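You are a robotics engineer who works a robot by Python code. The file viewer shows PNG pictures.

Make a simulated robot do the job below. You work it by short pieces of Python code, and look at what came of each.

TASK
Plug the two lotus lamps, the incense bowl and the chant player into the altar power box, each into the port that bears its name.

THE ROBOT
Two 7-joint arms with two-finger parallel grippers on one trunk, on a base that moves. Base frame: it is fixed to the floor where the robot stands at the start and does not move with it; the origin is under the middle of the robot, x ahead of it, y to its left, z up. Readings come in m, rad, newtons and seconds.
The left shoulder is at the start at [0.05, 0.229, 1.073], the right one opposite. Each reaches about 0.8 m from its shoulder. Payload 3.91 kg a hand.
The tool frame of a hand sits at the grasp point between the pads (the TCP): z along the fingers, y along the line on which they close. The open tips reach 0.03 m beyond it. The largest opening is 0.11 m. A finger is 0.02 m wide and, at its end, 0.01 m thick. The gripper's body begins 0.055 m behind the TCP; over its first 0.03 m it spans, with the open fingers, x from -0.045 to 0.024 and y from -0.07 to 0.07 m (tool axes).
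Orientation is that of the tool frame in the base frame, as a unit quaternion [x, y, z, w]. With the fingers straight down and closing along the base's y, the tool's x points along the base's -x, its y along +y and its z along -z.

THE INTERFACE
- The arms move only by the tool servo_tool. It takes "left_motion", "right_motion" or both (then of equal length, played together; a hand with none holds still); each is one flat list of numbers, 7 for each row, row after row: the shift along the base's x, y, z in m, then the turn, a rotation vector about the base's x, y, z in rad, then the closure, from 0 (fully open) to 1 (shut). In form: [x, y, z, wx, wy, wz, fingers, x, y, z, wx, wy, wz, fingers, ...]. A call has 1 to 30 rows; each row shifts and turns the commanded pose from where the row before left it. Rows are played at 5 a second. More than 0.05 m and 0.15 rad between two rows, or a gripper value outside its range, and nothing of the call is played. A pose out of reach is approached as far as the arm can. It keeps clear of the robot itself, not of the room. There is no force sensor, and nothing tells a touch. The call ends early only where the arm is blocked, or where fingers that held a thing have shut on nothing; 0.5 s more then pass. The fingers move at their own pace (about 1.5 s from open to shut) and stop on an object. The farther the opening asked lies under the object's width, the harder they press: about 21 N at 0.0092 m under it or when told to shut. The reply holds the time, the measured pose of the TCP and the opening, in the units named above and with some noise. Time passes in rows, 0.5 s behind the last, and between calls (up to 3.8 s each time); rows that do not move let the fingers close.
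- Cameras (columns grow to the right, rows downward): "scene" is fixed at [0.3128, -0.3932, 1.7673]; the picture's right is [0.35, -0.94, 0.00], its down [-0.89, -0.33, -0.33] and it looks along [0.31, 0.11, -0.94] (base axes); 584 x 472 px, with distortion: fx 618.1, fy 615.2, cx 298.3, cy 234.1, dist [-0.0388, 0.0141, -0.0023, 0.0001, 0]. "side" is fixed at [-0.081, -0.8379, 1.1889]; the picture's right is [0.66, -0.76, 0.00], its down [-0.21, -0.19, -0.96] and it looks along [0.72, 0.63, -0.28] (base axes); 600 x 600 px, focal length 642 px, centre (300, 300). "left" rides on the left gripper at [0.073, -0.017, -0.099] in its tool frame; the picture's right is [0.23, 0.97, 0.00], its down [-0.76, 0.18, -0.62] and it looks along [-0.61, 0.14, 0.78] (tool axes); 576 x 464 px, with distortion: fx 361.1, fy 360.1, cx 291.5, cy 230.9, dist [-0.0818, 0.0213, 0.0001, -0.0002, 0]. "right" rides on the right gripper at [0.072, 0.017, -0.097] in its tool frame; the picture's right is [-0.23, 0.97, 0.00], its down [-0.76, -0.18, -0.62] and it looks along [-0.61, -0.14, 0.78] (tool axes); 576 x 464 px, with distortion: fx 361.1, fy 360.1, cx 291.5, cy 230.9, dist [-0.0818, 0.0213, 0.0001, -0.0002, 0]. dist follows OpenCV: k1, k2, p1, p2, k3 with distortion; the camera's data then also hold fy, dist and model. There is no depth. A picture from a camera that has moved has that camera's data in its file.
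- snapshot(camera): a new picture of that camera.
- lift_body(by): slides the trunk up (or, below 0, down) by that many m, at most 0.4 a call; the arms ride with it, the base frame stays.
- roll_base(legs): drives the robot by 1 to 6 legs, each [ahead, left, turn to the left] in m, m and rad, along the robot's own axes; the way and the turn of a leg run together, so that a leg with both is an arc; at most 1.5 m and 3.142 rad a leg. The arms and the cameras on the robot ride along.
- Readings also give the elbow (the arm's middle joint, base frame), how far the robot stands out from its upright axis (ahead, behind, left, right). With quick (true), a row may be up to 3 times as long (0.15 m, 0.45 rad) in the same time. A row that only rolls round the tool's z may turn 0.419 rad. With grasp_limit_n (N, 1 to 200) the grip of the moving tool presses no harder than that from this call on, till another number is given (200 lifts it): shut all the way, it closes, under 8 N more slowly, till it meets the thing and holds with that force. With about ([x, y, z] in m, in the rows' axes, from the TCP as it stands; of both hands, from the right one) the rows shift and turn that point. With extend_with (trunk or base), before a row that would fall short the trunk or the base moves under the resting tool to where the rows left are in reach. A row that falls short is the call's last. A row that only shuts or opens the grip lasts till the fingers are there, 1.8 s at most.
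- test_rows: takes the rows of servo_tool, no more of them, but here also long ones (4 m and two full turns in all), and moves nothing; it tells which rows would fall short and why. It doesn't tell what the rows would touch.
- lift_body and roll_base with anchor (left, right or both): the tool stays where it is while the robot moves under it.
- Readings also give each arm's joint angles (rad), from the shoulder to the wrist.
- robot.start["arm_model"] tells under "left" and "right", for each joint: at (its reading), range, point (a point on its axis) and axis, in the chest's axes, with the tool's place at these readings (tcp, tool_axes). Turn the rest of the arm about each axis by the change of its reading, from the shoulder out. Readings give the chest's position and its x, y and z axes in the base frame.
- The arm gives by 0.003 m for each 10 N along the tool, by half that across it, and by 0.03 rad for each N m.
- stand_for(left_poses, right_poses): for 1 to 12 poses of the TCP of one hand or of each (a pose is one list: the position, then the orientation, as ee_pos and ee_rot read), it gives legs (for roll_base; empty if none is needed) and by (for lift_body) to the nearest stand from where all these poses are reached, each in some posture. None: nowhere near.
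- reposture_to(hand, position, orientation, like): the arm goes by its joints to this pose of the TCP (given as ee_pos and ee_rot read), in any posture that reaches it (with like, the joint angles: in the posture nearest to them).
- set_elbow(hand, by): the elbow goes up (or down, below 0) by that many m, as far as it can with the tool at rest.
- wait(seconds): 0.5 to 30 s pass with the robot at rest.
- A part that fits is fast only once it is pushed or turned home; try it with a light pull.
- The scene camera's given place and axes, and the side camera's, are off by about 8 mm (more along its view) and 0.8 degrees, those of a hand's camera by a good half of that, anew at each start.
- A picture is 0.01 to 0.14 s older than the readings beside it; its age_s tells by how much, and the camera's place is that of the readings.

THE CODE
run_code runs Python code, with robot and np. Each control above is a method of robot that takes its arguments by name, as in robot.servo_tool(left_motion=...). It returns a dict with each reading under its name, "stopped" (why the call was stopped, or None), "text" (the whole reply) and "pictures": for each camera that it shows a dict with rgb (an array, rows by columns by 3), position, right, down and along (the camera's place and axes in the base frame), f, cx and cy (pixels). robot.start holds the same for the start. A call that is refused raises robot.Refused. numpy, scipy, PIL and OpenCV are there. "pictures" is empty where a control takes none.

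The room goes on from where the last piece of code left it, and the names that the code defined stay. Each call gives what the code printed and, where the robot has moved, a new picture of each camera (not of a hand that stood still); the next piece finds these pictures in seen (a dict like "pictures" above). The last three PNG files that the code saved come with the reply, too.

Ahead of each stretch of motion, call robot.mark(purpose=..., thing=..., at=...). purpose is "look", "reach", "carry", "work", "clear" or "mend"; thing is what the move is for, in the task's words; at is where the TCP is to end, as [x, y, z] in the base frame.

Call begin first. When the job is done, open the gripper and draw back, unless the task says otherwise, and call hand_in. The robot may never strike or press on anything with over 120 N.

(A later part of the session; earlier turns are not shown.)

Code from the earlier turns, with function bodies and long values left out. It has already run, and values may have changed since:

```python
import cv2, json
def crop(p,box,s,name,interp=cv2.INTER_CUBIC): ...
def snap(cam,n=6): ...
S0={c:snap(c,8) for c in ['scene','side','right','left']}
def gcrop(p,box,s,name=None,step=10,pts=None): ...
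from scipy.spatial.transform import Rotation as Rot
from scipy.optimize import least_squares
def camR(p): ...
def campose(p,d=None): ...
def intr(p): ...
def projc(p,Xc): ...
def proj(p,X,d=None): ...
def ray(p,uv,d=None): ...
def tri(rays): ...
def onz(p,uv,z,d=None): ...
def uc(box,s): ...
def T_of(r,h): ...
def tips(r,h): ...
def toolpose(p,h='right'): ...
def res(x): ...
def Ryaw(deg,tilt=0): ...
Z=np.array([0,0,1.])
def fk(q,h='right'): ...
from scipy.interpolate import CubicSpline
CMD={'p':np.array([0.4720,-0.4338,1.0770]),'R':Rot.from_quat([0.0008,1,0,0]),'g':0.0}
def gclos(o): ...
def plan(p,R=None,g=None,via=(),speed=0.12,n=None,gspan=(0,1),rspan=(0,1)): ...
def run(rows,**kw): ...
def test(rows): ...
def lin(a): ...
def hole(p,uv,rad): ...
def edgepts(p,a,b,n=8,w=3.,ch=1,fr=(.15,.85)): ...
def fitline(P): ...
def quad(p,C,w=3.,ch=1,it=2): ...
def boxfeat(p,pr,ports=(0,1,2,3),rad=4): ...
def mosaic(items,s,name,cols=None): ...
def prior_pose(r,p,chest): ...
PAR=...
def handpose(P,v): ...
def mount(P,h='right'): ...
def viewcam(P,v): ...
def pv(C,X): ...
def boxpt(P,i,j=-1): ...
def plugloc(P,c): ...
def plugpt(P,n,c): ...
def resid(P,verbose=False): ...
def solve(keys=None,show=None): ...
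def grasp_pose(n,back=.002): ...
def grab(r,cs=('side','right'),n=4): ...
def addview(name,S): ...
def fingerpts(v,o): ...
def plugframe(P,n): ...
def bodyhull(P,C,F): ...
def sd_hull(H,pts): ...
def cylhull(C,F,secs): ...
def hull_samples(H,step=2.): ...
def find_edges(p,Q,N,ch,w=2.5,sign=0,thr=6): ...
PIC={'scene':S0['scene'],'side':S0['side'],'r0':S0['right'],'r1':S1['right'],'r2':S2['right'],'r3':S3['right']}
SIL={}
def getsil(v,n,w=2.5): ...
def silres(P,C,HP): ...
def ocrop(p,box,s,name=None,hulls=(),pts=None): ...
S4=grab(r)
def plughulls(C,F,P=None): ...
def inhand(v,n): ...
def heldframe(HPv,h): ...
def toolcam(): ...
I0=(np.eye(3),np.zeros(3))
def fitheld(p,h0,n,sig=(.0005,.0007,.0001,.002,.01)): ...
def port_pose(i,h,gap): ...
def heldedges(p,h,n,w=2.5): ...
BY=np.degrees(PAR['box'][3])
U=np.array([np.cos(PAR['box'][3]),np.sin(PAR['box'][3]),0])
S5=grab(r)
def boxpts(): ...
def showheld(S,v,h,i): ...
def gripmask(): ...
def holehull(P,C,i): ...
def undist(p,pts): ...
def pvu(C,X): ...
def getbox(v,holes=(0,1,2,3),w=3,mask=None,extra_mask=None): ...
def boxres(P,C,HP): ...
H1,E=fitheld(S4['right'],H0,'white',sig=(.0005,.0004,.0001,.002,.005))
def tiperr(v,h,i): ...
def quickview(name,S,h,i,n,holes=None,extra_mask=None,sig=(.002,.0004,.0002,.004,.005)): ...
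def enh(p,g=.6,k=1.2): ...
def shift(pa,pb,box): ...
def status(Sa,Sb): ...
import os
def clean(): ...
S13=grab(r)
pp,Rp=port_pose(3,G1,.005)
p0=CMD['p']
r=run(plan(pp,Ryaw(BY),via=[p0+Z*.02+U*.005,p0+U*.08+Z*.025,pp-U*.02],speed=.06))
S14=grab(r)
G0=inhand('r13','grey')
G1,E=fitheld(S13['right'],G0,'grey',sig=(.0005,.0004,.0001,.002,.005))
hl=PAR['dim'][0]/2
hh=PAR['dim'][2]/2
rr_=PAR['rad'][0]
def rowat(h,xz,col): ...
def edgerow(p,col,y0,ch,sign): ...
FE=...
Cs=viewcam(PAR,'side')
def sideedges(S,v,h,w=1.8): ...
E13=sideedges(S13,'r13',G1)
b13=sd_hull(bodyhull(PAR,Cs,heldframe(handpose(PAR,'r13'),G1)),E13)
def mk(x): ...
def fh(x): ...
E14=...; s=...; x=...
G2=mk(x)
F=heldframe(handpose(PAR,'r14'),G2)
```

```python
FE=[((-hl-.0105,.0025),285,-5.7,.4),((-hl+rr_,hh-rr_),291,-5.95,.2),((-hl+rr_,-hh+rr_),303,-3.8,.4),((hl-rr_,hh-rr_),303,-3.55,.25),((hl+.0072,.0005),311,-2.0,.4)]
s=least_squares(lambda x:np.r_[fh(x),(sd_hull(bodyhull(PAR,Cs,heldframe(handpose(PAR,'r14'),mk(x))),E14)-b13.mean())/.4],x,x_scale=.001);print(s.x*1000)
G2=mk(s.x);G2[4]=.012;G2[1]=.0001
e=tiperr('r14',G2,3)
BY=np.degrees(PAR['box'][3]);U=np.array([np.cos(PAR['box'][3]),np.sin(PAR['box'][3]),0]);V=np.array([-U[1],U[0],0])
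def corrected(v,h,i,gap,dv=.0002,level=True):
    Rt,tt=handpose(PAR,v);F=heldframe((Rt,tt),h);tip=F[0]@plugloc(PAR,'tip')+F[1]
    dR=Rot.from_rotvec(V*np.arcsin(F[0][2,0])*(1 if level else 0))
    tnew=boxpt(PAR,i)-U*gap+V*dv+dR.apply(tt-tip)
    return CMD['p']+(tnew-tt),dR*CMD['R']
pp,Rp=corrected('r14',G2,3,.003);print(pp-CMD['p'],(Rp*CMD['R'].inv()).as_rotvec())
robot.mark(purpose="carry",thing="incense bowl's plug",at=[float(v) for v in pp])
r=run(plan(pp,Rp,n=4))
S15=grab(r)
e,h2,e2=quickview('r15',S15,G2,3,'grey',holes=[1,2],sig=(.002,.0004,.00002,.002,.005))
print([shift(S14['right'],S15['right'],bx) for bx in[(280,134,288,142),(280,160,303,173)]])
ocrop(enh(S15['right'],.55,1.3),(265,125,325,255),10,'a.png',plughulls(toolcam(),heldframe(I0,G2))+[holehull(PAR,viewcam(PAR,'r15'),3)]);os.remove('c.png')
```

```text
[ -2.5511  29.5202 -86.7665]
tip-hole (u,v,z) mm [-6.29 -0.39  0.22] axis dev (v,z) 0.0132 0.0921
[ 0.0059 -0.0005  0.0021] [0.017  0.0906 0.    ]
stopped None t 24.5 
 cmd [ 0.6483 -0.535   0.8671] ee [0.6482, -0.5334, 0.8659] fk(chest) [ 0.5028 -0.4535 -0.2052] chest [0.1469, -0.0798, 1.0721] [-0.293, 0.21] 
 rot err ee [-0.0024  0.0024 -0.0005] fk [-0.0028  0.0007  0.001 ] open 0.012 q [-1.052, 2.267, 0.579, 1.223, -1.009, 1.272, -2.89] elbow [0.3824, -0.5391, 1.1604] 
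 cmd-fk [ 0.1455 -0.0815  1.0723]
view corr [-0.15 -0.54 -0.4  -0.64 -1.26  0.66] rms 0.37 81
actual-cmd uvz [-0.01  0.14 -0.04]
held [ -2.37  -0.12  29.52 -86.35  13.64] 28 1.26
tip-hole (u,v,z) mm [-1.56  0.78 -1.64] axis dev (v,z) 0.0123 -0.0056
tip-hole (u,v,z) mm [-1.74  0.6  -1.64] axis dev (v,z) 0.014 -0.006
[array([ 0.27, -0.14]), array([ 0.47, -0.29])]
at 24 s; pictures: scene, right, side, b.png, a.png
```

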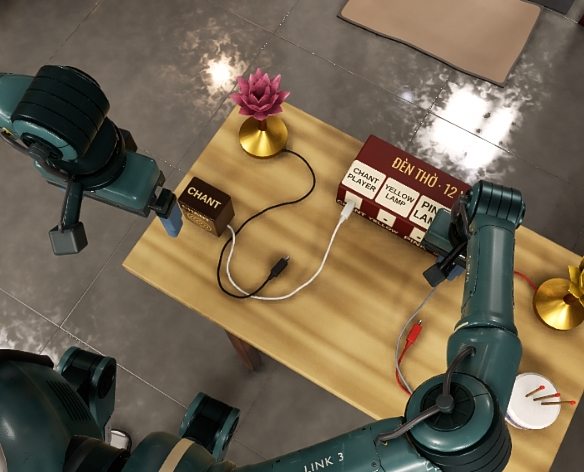

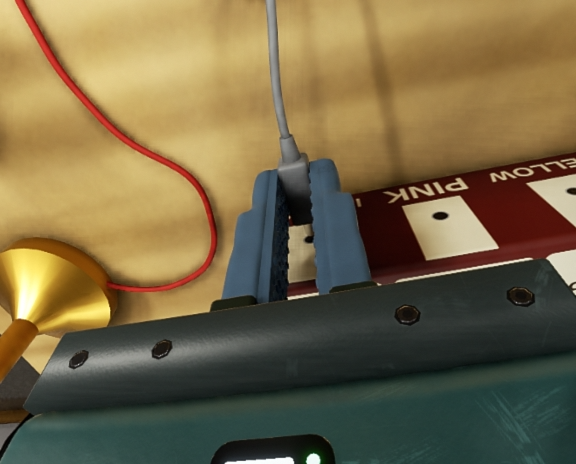

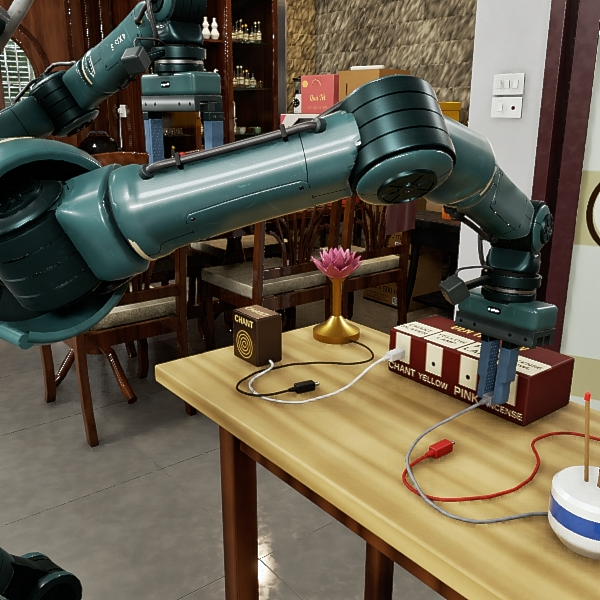

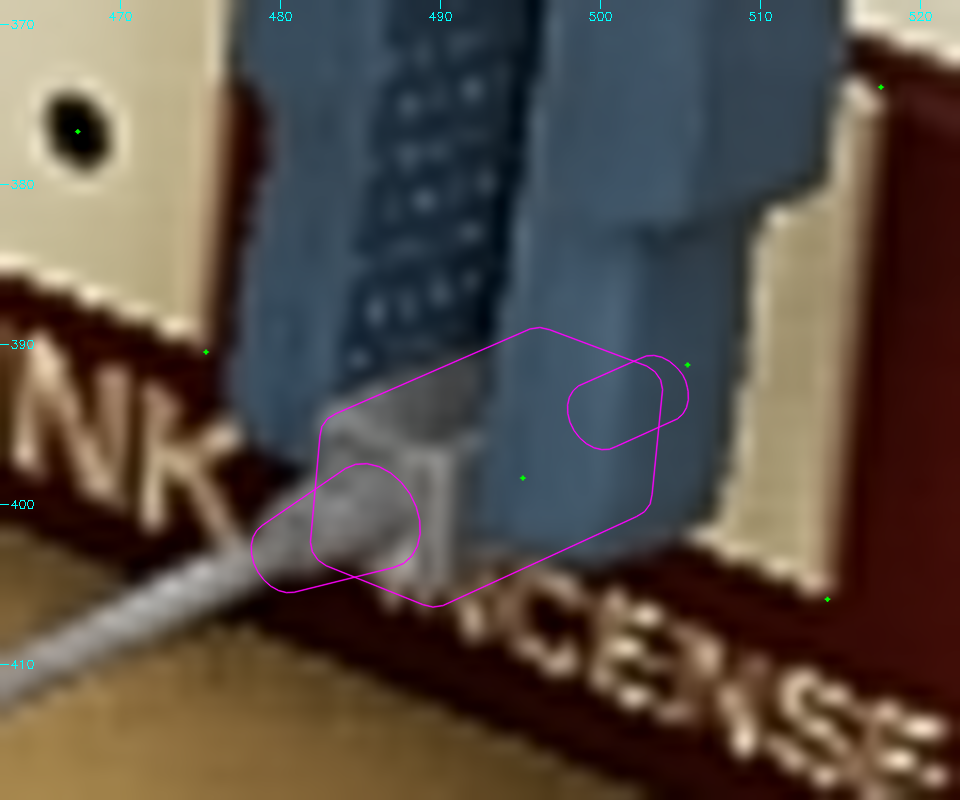

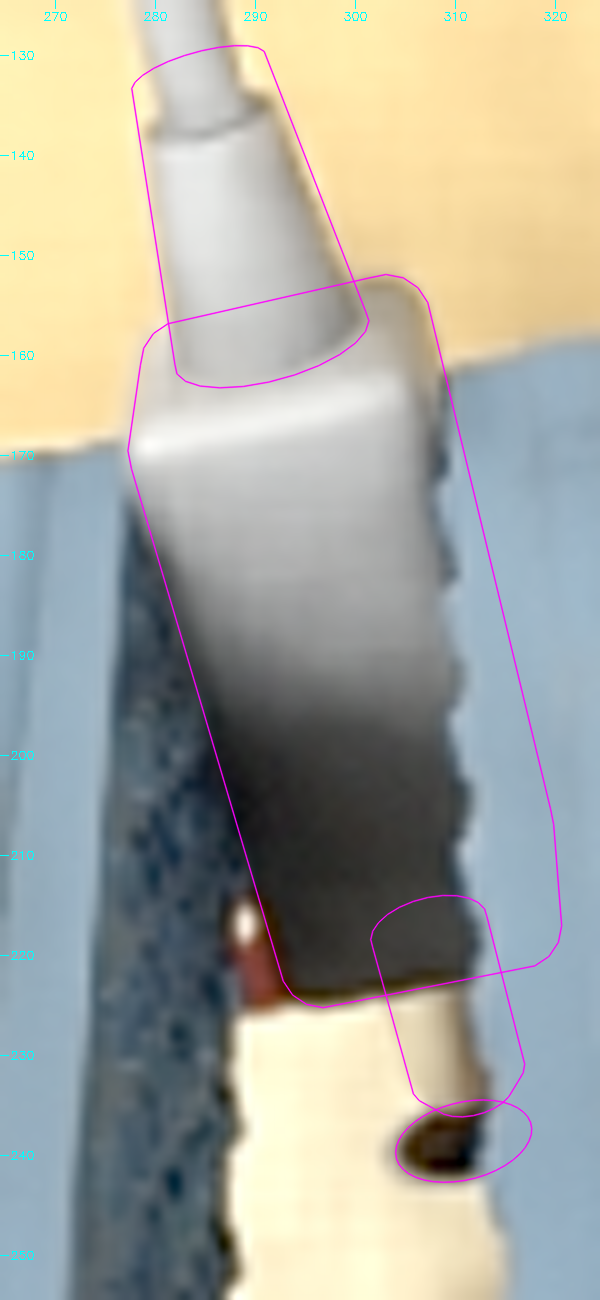

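```python
sb=sd_hull(bodyhull(PAR,Cs,heldframe(handpose(PAR,'r15'),G2)),sideedges(S15,'r15',G2));print('side',sb)
pp=CMD['p']+Z*.0015-V*.0005
robot.mark(purpose="work",thing="incense bowl's plug into the INCENSE port",at=[float(v) for v in pp+U*.011])
r=run(plan(pp+U*.0005,n=2));S16=grab(r)
e,h2,e2=quickview('r16',S16,G2,3,'grey',holes=[1,2],sig=(.002,.0004,.00002,.002,.005))
print('side',sd_hull(bodyhull(PAR,Cs,heldframe(handpose(PAR,'r16'),G2)),sideedges(S16,'r16',G2)))
ims=[(enh(S16['right'],.55,1.3),(285,205,325,255))]
if abs(e[1]-.00025)<.00045 and abs(e[2]+.0001)<.00045:
    r=run(plan(CMD['p']+U*(.0055-e[0]),n=4));S17=grab(r)
    e,h2,e2=quickview('r17',S17,G2,3,'grey',holes=[1,2],sig=(.002,.0004,.00002,.002,.005))
    print([shift(S15['right'],S17['right'],bx) for bx in[(280,134,288,142),(280,160,303,173)]],r['chest axes'])
    ims.append((enh(S17['right'],.55,1.3),(285,205,325,255)))
mosaic(ims,15,'c.png')
```

```text
side [0.5348 0.736  0.706  0.6542 0.4494 0.2719]
stopped None t 25.0 
 cmd [ 0.6487 -0.5356  0.8686] ee [0.648, -0.5341, 0.8686] fk(chest) [ 0.5023 -0.454  -0.2038] chest [0.1468, -0.0799, 1.0721] [-0.293, 0.21] 
 rot err ee [-0.0004  0.0022 -0.0006] fk [-0.0014 -0.0004 -0.0002] open 0.012 q [-1.047, 2.264, 0.578, 1.225, -1.009, 1.274, -2.89] elbow [0.3826, -0.5427, 1.1622] 
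 cmd-fk [ 0.1464 -0.0815  1.0724]
view corr [-0.32 -0.75 -0.84 -0.79 -1.94  0.87] rms 0.39 79
actual-cmd uvz [-0.86 -0.35 -0.1 ]
held [ -2.23  -0.08  29.52 -86.3   12.49] 28 1.34
tip-hole (u,v,z) mm [-1.86 -0.19 -0.17] axis dev (v,z) 0.0119 -0.0043
tip-hole (u,v,z) mm [-2.19 -0.35 -0.16] axis dev (v,z) 0.0124 -0.0048
side [0.3715 0.3077 0.5062 0.3157 0.0398 0.2242]
stopped None t 26.1 
 cmd [ 0.6559 -0.5369  0.8686] ee [0.6525, -0.5359, 0.8673] fk(chest) [ 0.508  -0.4554 -0.2049] chest [0.1463, -0.0797, 1.0721] [-0.293, 0.21] 
 rot err ee [0.0003 0.0083 0.0013] fk [0.0014 0.0102 0.0006] open 0.012 q [-1.077, 2.286, 0.59, 1.175, -0.988, 1.29, -2.915] elbow [0.3893, -0.5361, 1.1584] 
 cmd-fk [ 0.1479 -0.0816  1.0735]
view corr [ 0.57  0.12  0.11 -0.64 -2.53  0.12] rms 0.39 76
actual-cmd uvz [-2.13  0.21 -0.14]
held [ -2.36   0.05  29.52 -86.3   26.25] 26 1.19
tip-hole (u,v,z) mm [ 4.    0.42 -0.39] axis dev (v,z) 0.0124 -0.0118
tip-hole (u,v,z) mm [ 3.8   0.71 -0.38] axis dev (v,z) 0.0267 -0.0123
[array([-0.07, -0.06]), array([ 0.06, -0.11])] [[1.0, -0.0001, 0.0005], [0.0001, 1.0, -0.0002], [-0.0005, 0.0002, 1.0]]
at 26 s; pictures: scene, right, side, a.png, b.png, c.png
```

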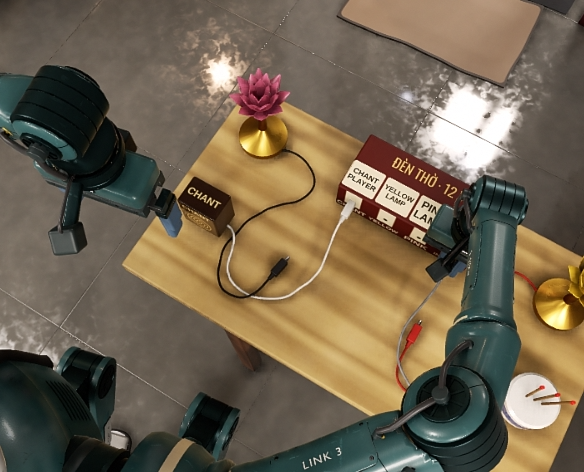

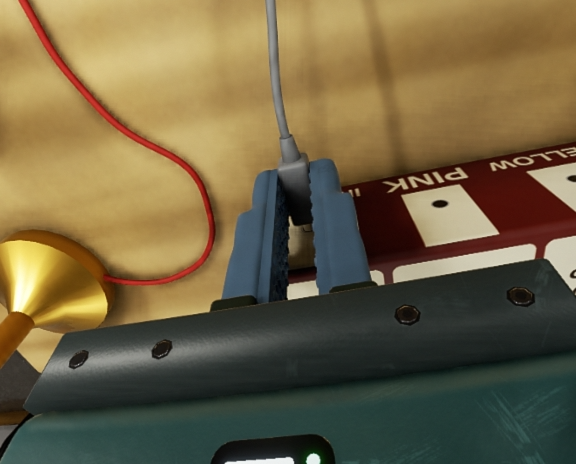

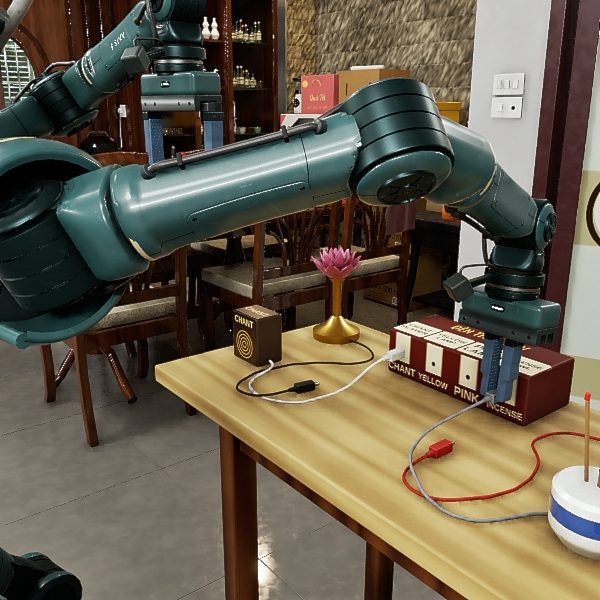

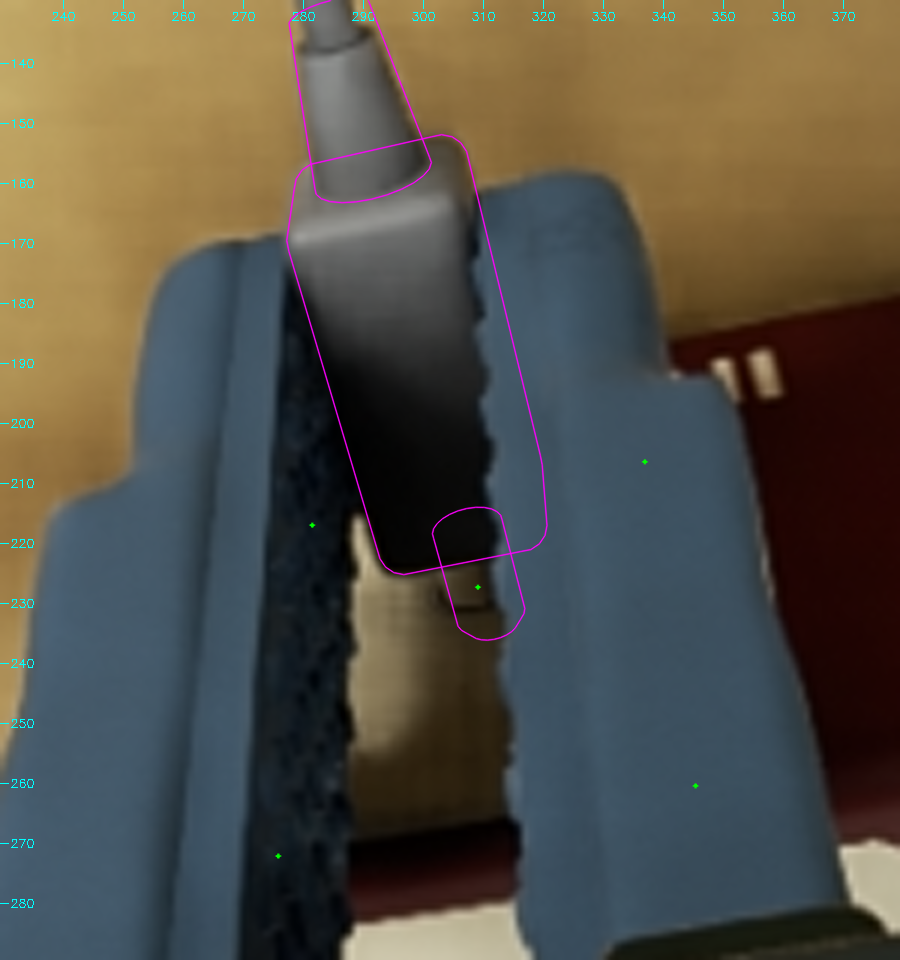

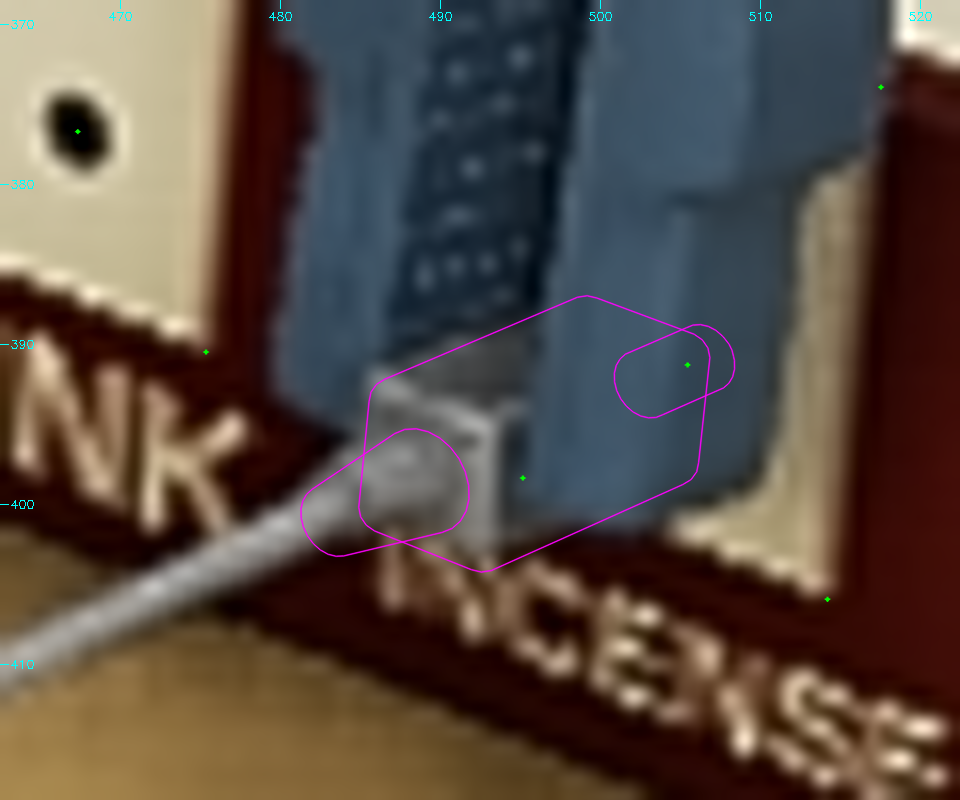

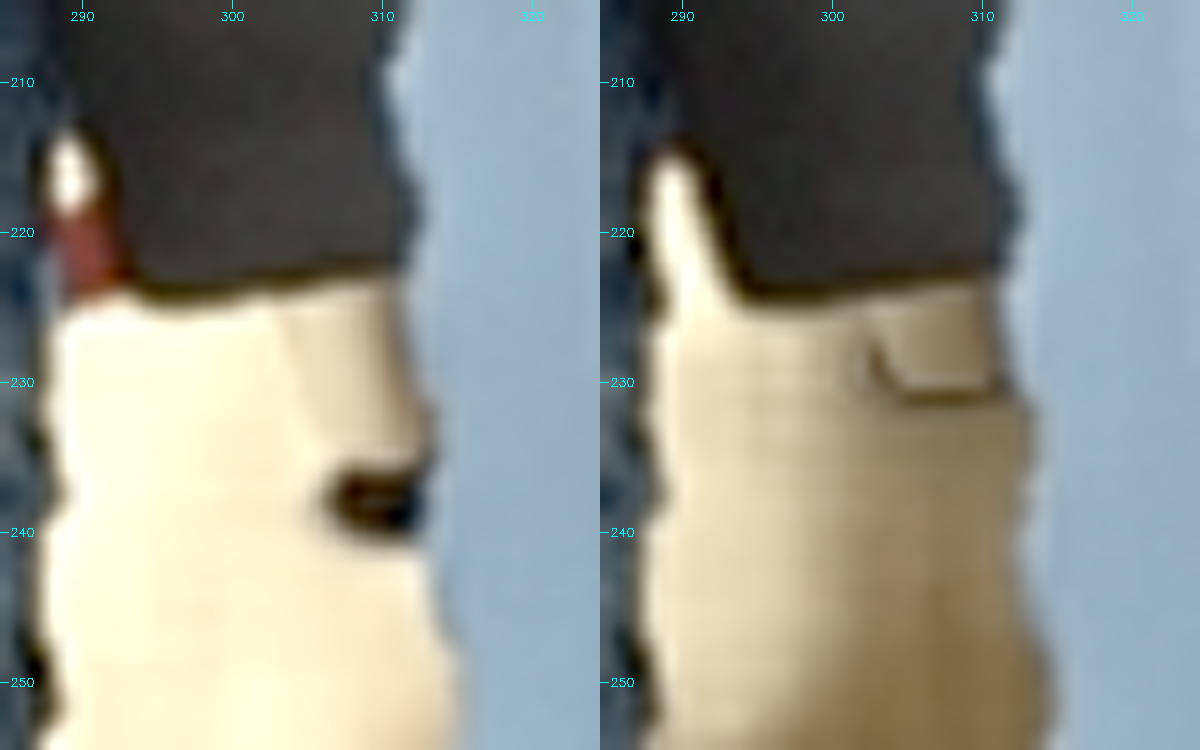

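```python
r=run(plan(CMD['p']+U*.0095,n=5));S18=grab(r)
e,h2,e2=quickview('r18',S18,G2,3,'grey',holes=[1,2],sig=(.002,.0004,.00002,.002,.005))
print([shift(S15['right'],S18['right'],bx) for bx in[(280,134,288,142),(280,160,303,173)]],r['chest axes'],shift(S0['side'],S18['side'],(540,352,578,415)))
ocrop(enh(S18['right'],.5,1.3),(265,125,325,255),8,'a.png',plughulls(toolcam(),heldframe(I0,G2))[:1]);os.remove('c.png')
```

```text
stopped None t 27.4 
 cmd [ 0.6652 -0.5387  0.8686] ee [0.6593, -0.537, 0.8686] fk(chest) [ 0.5151 -0.4561 -0.2051] chest [0.1454, -0.0818, 1.0708] [-0.293, 0.21] 
 rot err ee [ 0.0031  0.018  -0.0008] fk [0.0055 0.0209 0.001 ] open 0.012 q [-1.11, 2.313, 0.604, 1.115, -0.963, 1.311, -2.943] elbow [0.3958, -0.532, 1.1526] 
 cmd-fk [ 0.1501 -0.0826  1.0737]
view corr [-0.21 -0.24 -0.44 -0.52 -3.44  1.71] rms 0.41 72
actual-cmd uvz [-5.55  0.2  -0.2 ]
held [ -2.61  -0.22  29.52 -86.74  13.59] 18 0.85
tip-hole (u,v,z) mm [ 9.78  0.48 -0.69] axis dev (v,z) 0.0133 -0.0217
tip-hole (u,v,z) mm [ 9.84  0.2  -0.7 ] axis dev (v,z) 0.0148 -0.0218
[array([ 0.03, -0.35]), array([ 0.17, -0.19])] [[1.0, -0.0002, 0.0015], [0.0002, 1.0, -0.0007], [-0.0015, 0.0007, 1.0]] [-0.02  0.03]
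at 27 s; pictures: scene, right, side, b.png, a.png
```

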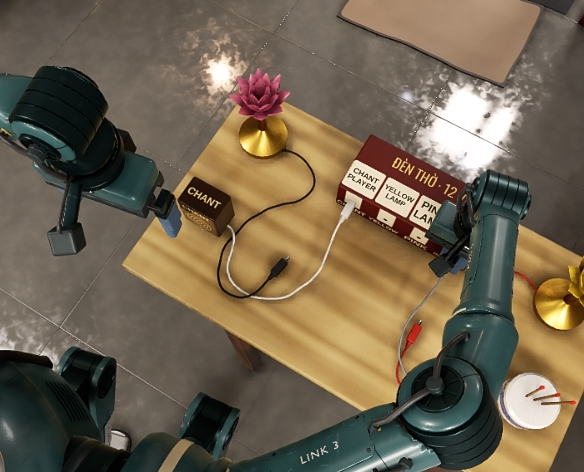

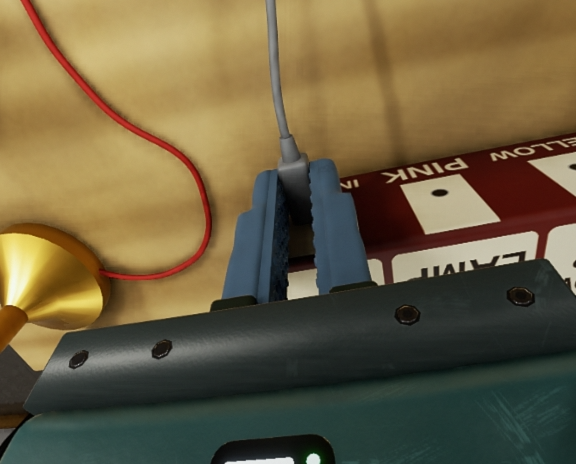

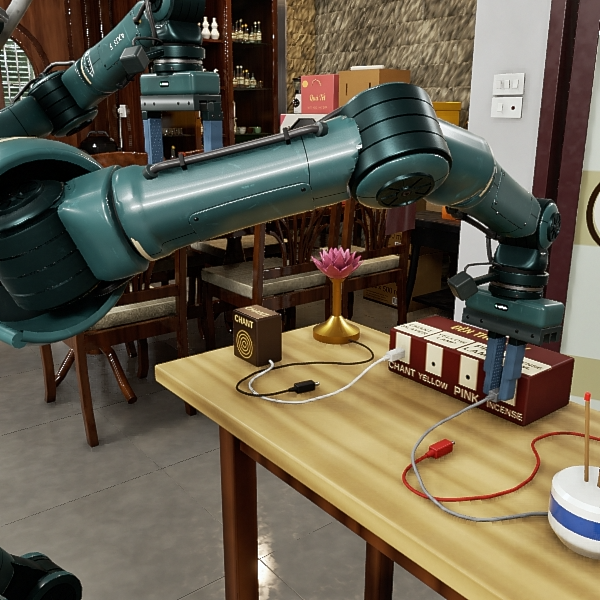

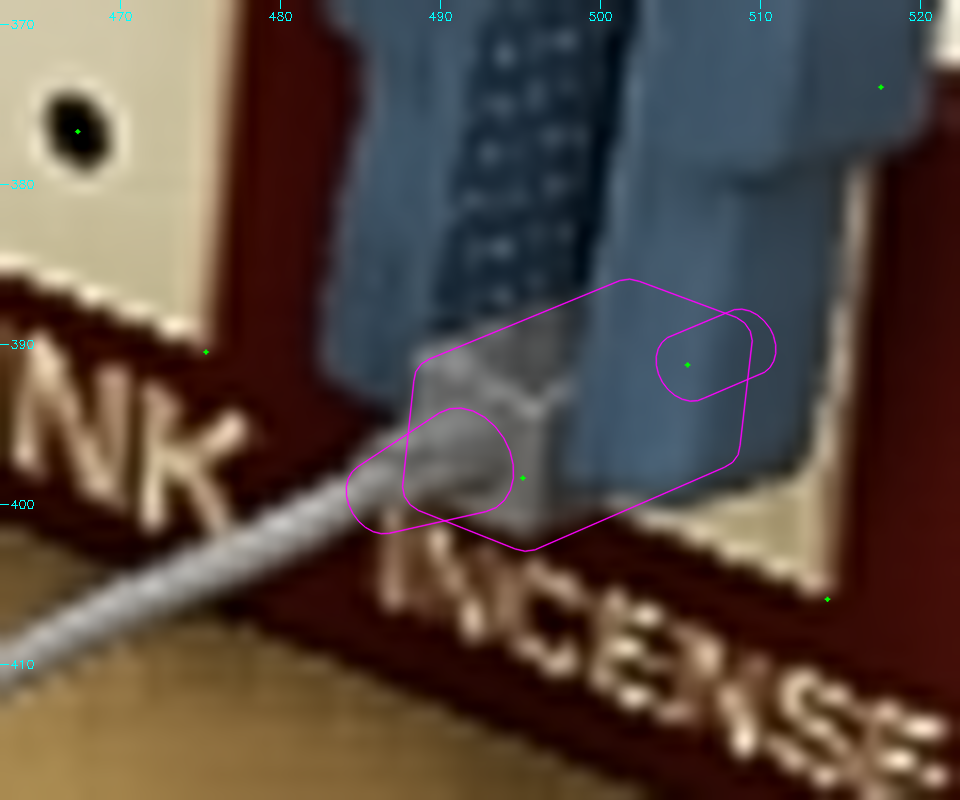

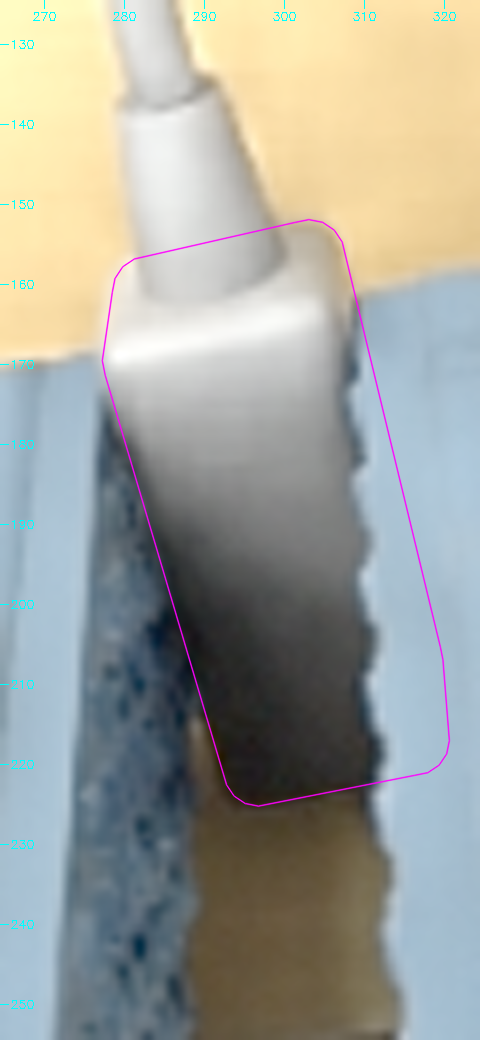

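```python
tgt=CMD['p']-U*.0066+V*.0002
robot.mark(purpose="work",thing="incense bowl's plug, light pull to check",at=[float(v) for v in tgt])
r=run(plan(tgt,n=4));S19=grab(r,('side','right','scene'))
e,h2,e2=quickview('r19',S19,G2,3,'grey',holes=[1,2],sig=(.002,.0004,.00002,.002,.005))
print([shift(S15['right'],S19['right'],bx) for bx in[(280,134,288,142),(280,160,303,173)]],r['chest axes']);clean()
print('red/black moved px',[shift(S0['side'],S19['side'],bx) for bx in[(427,436,457,462),(290,376,321,397)]])
ocrop(S19['scene'],(370,270,470,410),8,'a.png',[bodyhull(PAR,viewcam(PAR,'scene'),plugframe(PAR,'red'))])
ocrop(S19['side'],(390,380,560,530),7,'b.png',[bodyhull(PAR,viewcam(PAR,'side'),plugframe(PAR,'red'))])
```

```text
stopped None t 28.3 
 cmd [ 0.6588 -0.5373  0.8686] ee [0.6589, -0.5369, 0.8683] fk(chest) [ 0.5135 -0.4562 -0.204 ] chest [0.1471, -0.0801, 1.0725] [-0.293, 0.21] 
 rot err ee [0.0001 0.0062 0.0014] fk [-0.0001  0.0038  0.001 ] open 0.012 q [-1.089, 2.299, 0.595, 1.148, -0.979, 1.29, -2.927] elbow [0.3976, -0.5337, 1.1531] 
 cmd-fk [ 0.1453 -0.081   1.0726]
view corr [ 0.3  -0.19 -0.92 -0.44 -2.66  0.74] rms 0.4 71
actual-cmd uvz [ 0.6   0.03 -0.39]
held [ -2.6   -0.21  29.52 -86.73  13.58] 17 0.8
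tip-hole (u,v,z) mm [ 9.75  0.47 -0.54] axis dev (v,z) 0.0138 -0.0075
tip-hole (u,v,z) mm [ 9.8   0.21 -0.55] axis dev (v,z) 0.0154 -0.0076
[array([-0.12, -0.19]), array([ 0.1 , -0.15])] [[1.0, 0.0003, 0.0001], [-0.0003, 1.0, 0.0], [-0.0001, 0.0, 1.0]]
red/black moved px [array([-0.  , -0.01]), array([ 0.07, -0.03])]
at 28 s; pictures: scene, side, a.png, b.png
```

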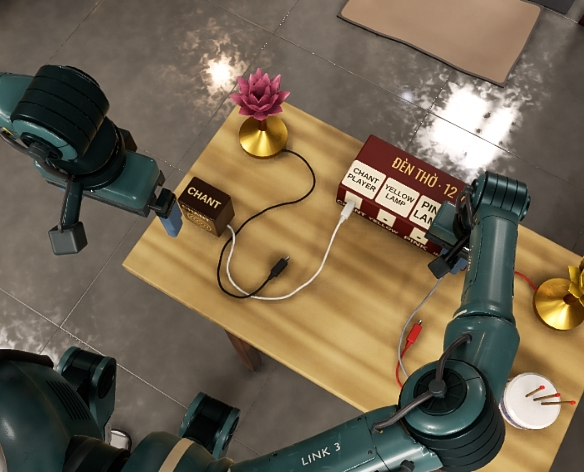

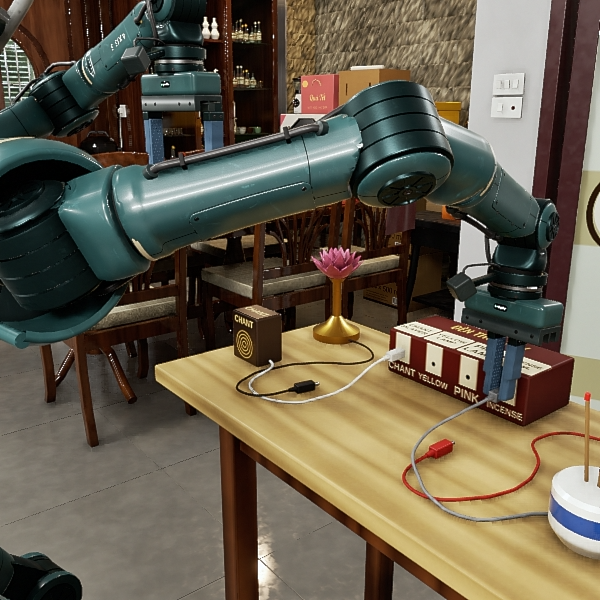

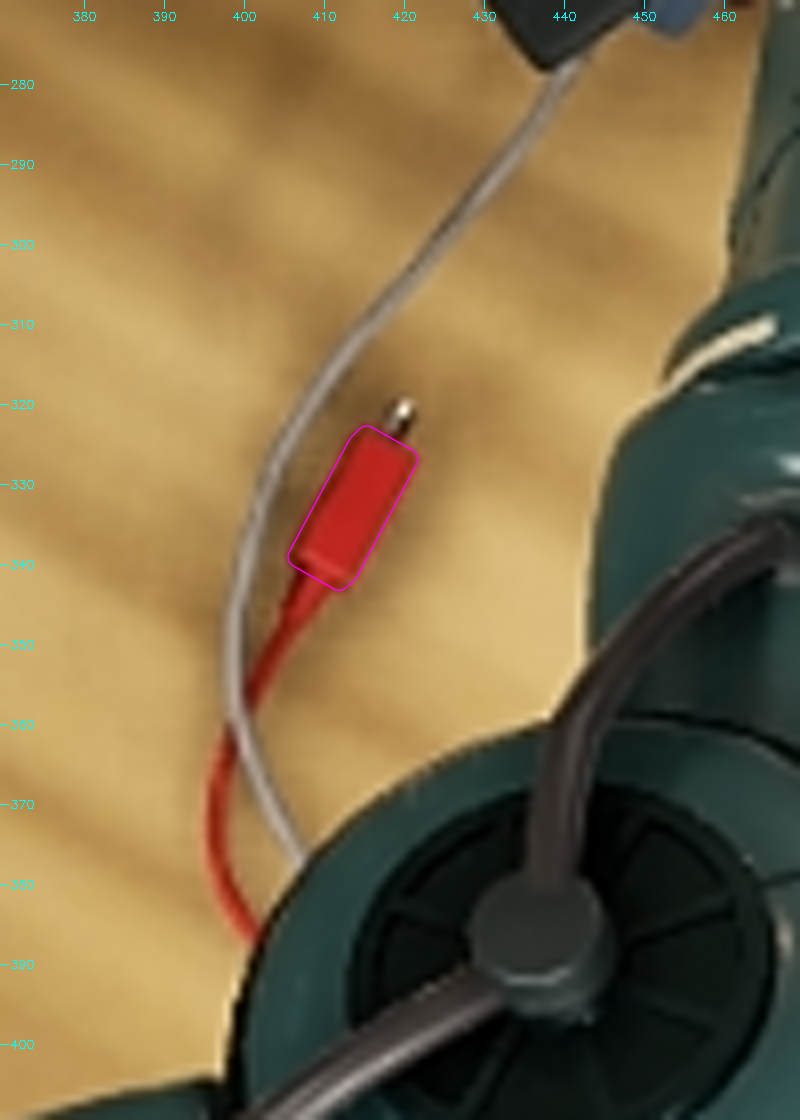

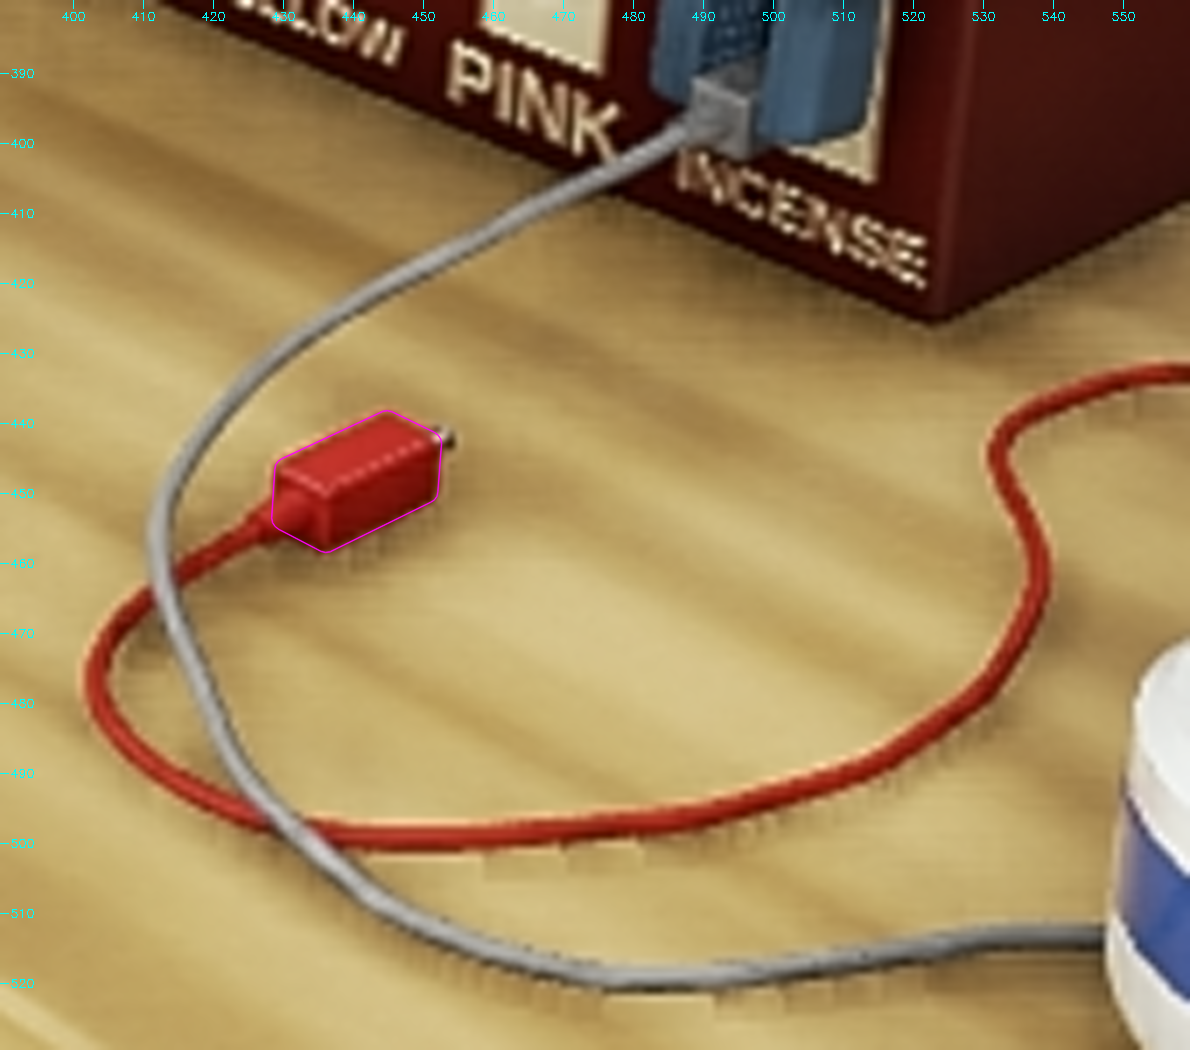

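```python
DONE=[0,3]
up=CMD['p']+Z*.03-U*.008
robot.mark(purpose="clear",thing="incense bowl's plug",at=[float(v) for v in up])
CMD['g']=gclos(.028)
rows=[0,0,0,0,0,0,CMD['g']]+plan(up,via=[CMD['p']+Z*.02],n=4)
r=run(rows);S20=grab(r)
gp,gy=grasp_pose('red')
robot.mark(purpose="reach",thing="yellow lotus lamp's plug",at=[float(v) for v in gp+Z*.001])
r=run(plan(gp+Z*.03+U*.012-V*.002,Ryaw(gy),g=gclos(.021),via=[up-U*.05+Z*.01,gp+U*.02+Z*.06],speed=.09))
S21=grab(r,('side','right','scene'));addview('r21',S21);PIC['r21']=S21['right']
Fs3=(Rot.from_euler('z',PAR['box'][3]).as_matrix(),boxpt(PAR,3)-U*PAR['dim'][0]/2)
ocrop(S20['side'],(465,368,525,413),16,'a.png',plughulls(Cs,Fs3)[:1])
ocrop(S21['right'],(200,40,400,260),5,'b.png',[bodyhull(PAR,viewcam(PAR,'r21'),plugframe(PAR,'red'))])
ocrop(S21['side'],(390,390,500,510),9,'c.png',[bodyhull(PAR,Cs,plugframe(PAR,'red'))])
```

```text
stopped None t 30.1 
 cmd [ 0.6509 -0.5358  0.8986] ee [0.6516, -0.5357, 0.898] fk(chest) [ 0.5047 -0.455  -0.1748] chest [0.147, -0.0801, 1.0725] [-0.293, 0.21] 
 rot err ee [-0.0001  0.0042  0.0014] fk [0.0003 0.0029 0.0013] open 0.0279 q [-0.995, 2.274, 0.578, 1.204, -0.993, 1.34, -2.904] elbow [0.3822, -0.5399, 1.169] 
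 cmd-fk [ 0.1462 -0.0807  1.0734]
stopped None t 31.8 
 cmd [ 0.5518 -0.5253  0.8596] ee [0.5501, -0.5256, 0.8595] fk(chest) [ 0.4045 -0.4444 -0.2133] chest [0.1471, -0.0801, 1.0727] [-0.293, 0.21] 
 rot err ee [-0.0018  0.0022  0.0008] fk [-0.0023  0.0032  0.0014] open 0.022 q [-0.656, 1.906, 0.375, 1.777, -1.363, 1.227, -2.62] elbow [0.2782, -0.6018, 1.1502] 
 cmd-fk [ 0.1473 -0.0809  1.0729]
at 32 s; pictures: scene, right, side, a.png, b.png, c.png
```

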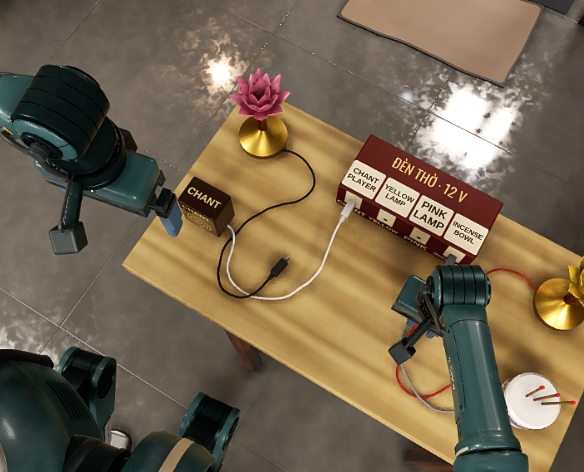

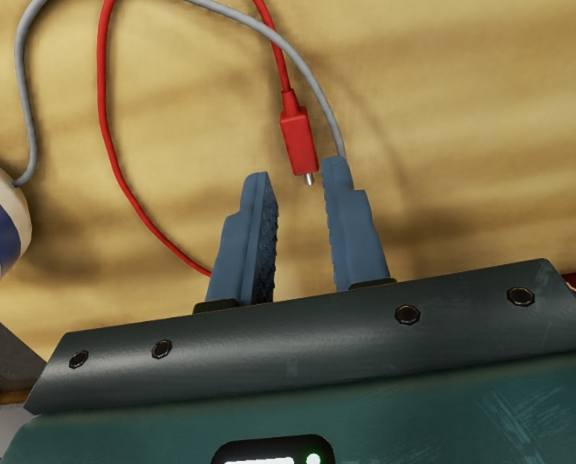

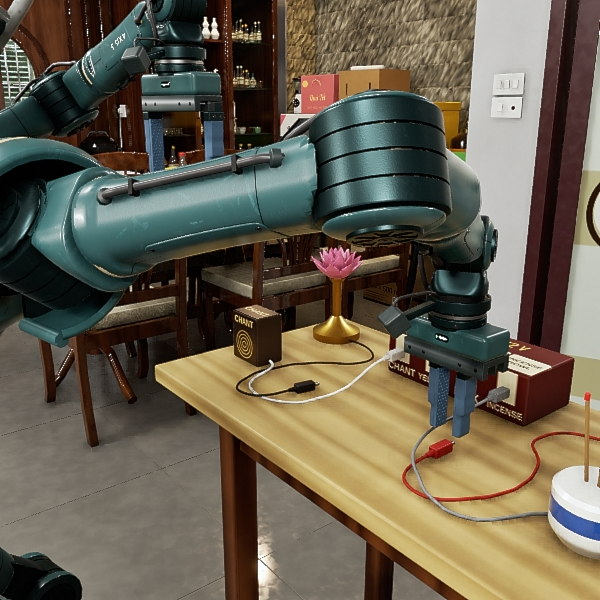

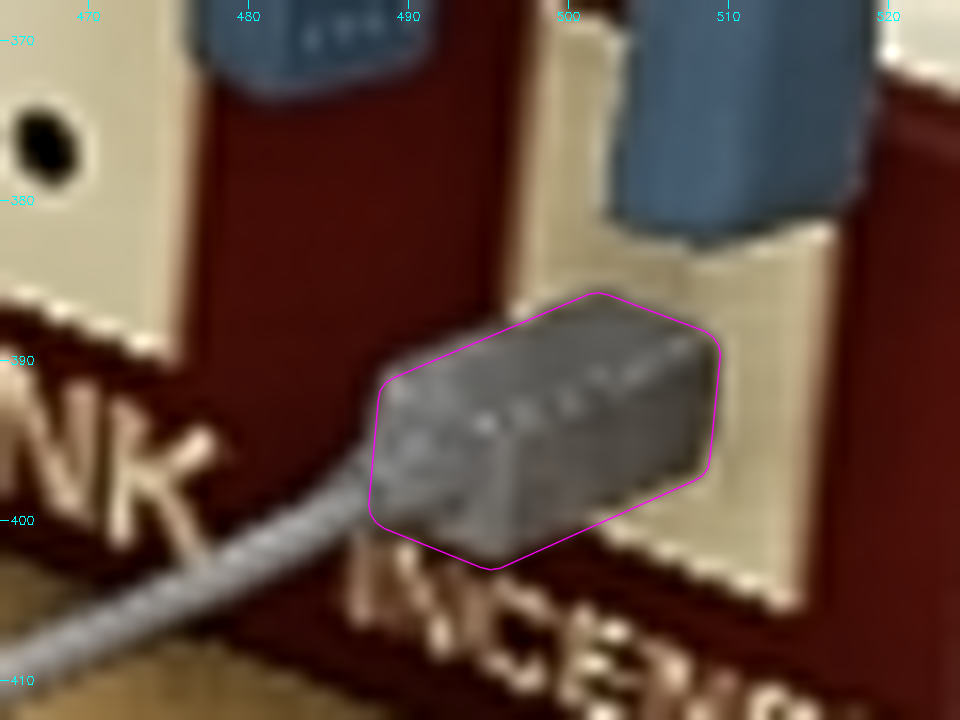

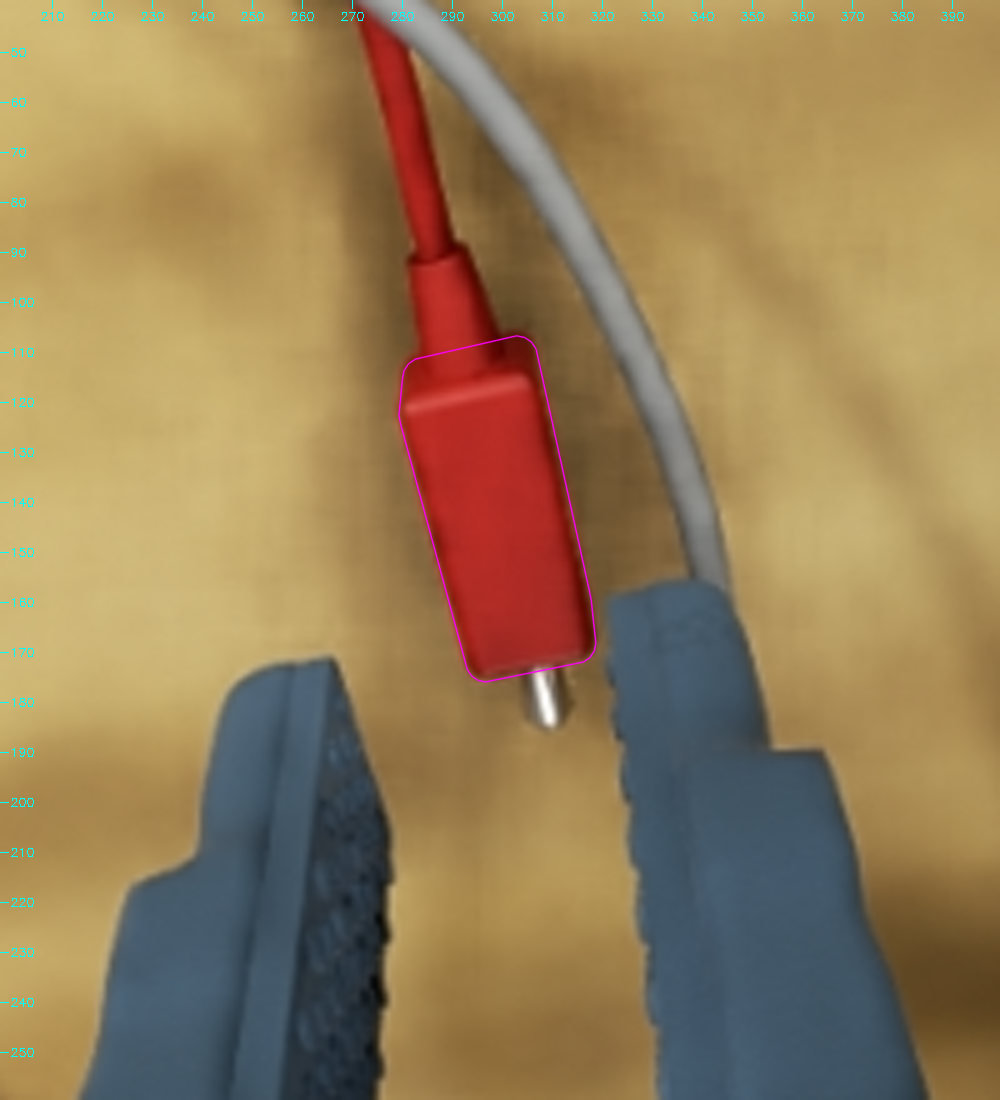

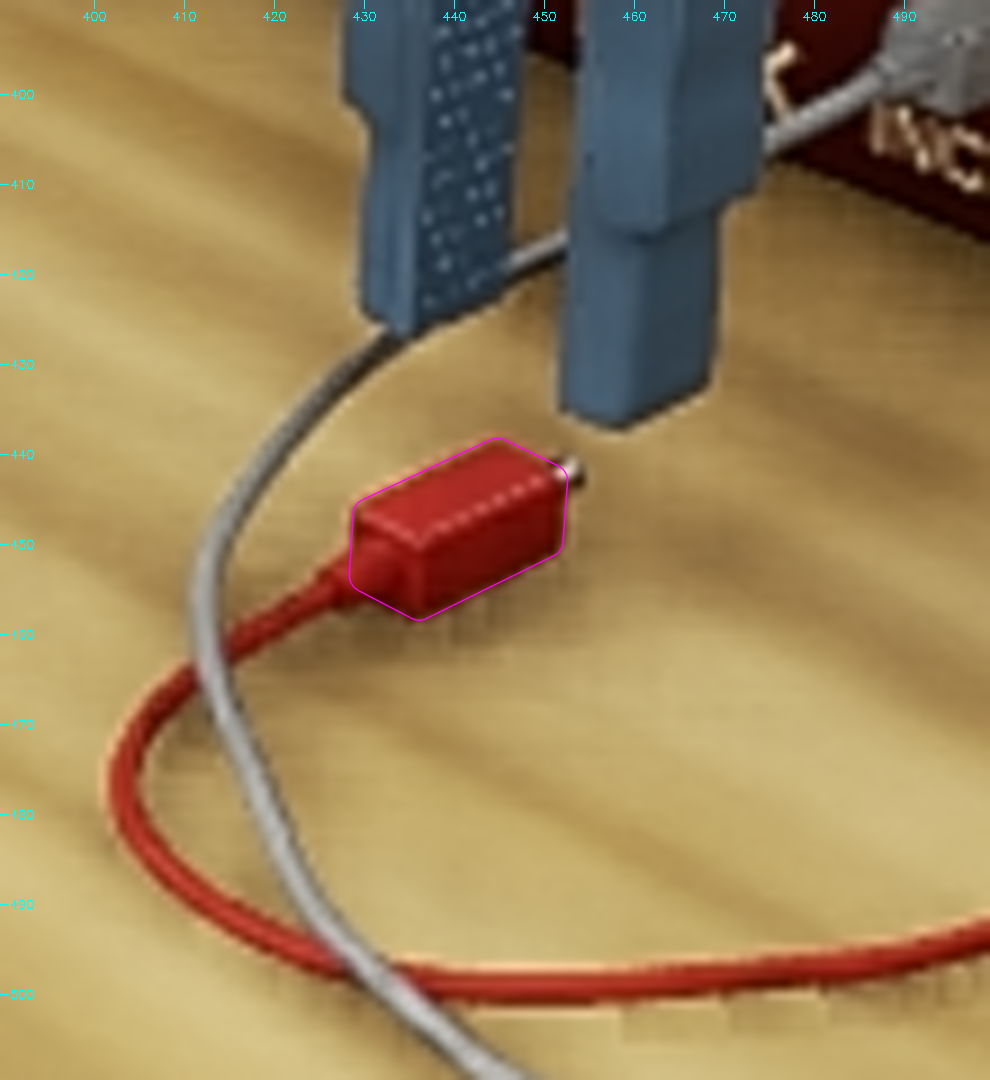

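```python
getsil('r21','red',3);solve(['v_r21'])
def curve(pts,n=300):
    pts=np.array(pts);L=np.r_[0,np.cumsum(np.linalg.norm(np.diff(pts,axis=0),axis=1))];return CubicSpline(L,pts)(np.linspace(0,L[-1],n))
def vray(C,uv):
    K,D=intr(C[0]);n=cv2.undistortPoints(np.array([[uv]],float),K,D)[0,0];v=C[1]@np.r_[n,1];return C[2],v/np.linalg.norm(v)
def lift3d(C1,pts1,C2,cur2):
    out=[]
    for uv in pts1:
        t,v=vray(C1,uv);zs=np.linspace(.798,.86,250);X=t+v*((zs-t[2])/v[2])[:,None]
        d=np.linalg.norm(pv(C2,X)[:,None]-cur2[None],axis=2).min(1);out.append(X[np.argmin(d)])
    return np.array(out)
sb_=uc((390,380),7);cs=curve([sb_(*p) for p in[(680,133),(560,196),(440,260),(340,315),(270,365),(215,425),(175,480),(158,540),(168,605),(205,695),(250,790),(320,860),(420,925)]])
hb=uc((200,40),5);hp_=[hb(*p) for p in[(400,15),(470,75),(535,160),(590,260),(635,350),(672,435),(697,510),(712,575)]]
scb=uc((370,270),8);sp=[scb(*p) for p in[(270,810),(240,720),(235,620),(255,520),(290,435),(350,345),(430,250),(500,165),(560,80)]]
Fr=plugframe(PAR,'red')
for C1,pts in((viewcam(PAR,'r21'),hp_),(viewcam(PAR,'scene'),sp)):
    X=lift3d(C1,pts,Cs,cs);L=(X-Fr[1])@Fr[0];L[:,2]=X[:,2]-PAR['tz'][0];print((L*1000).round(1))
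print('fingers',(((fingerpts('r21',.022)-Fr[1])@Fr[0]+[0,0,.0065])*1000).round(1));clean()
```

```text
{'cam': 0.8, 'fing': 0.65, 'view': 0.63, 'box_side': 0.7, 'box_scene': 0.37, 'box_r1': 0.79, 'box_r2': 0.56, 'plug': 0.45, 'tips': 0.63, 'free': 0.4, 'tz': 0.81, 'x0': 0.42, 'x1': 0.41}
v_r21 [-0.06  0.09  0.81  1.96 -0.07  0.3 ] +- [0.23 0.16 0.44 2.41 1.96 1.78]
[[-46.2   2.5  14.6]
 [-40.4   6.8  13.6]
 [-33.   10.4  14.6]
 [-24.5  13.2  16.4]
 [-16.6  15.5  17.6]
 [ -9.2  17.2  19.4]
 [ -2.5  18.2  20.9]
 [  3.3  18.4  22.1]]
[[-62.8 -11.7  19.6]
 [-46.3  -0.7  -0.6]
 [-33.   10.3  14.6]
 [-14.7  16.1  17.9]
 [  2.4  18.2  22.1]
 [ 22.7  16.5  26.8]
 [ 45.7  12.   32.3]
 [ 66.3   8.3  37. ]
 [ 86.3   6.   40.5]]
fingers [[ -1.4 -14.2  31.6]
 [ 18.1 -14.2  31.5]
 [ -1.4   9.   31.5]
 [ 18.    9.1  31.5]]
at 32 s; pictures: none, as the robot has not moved
```

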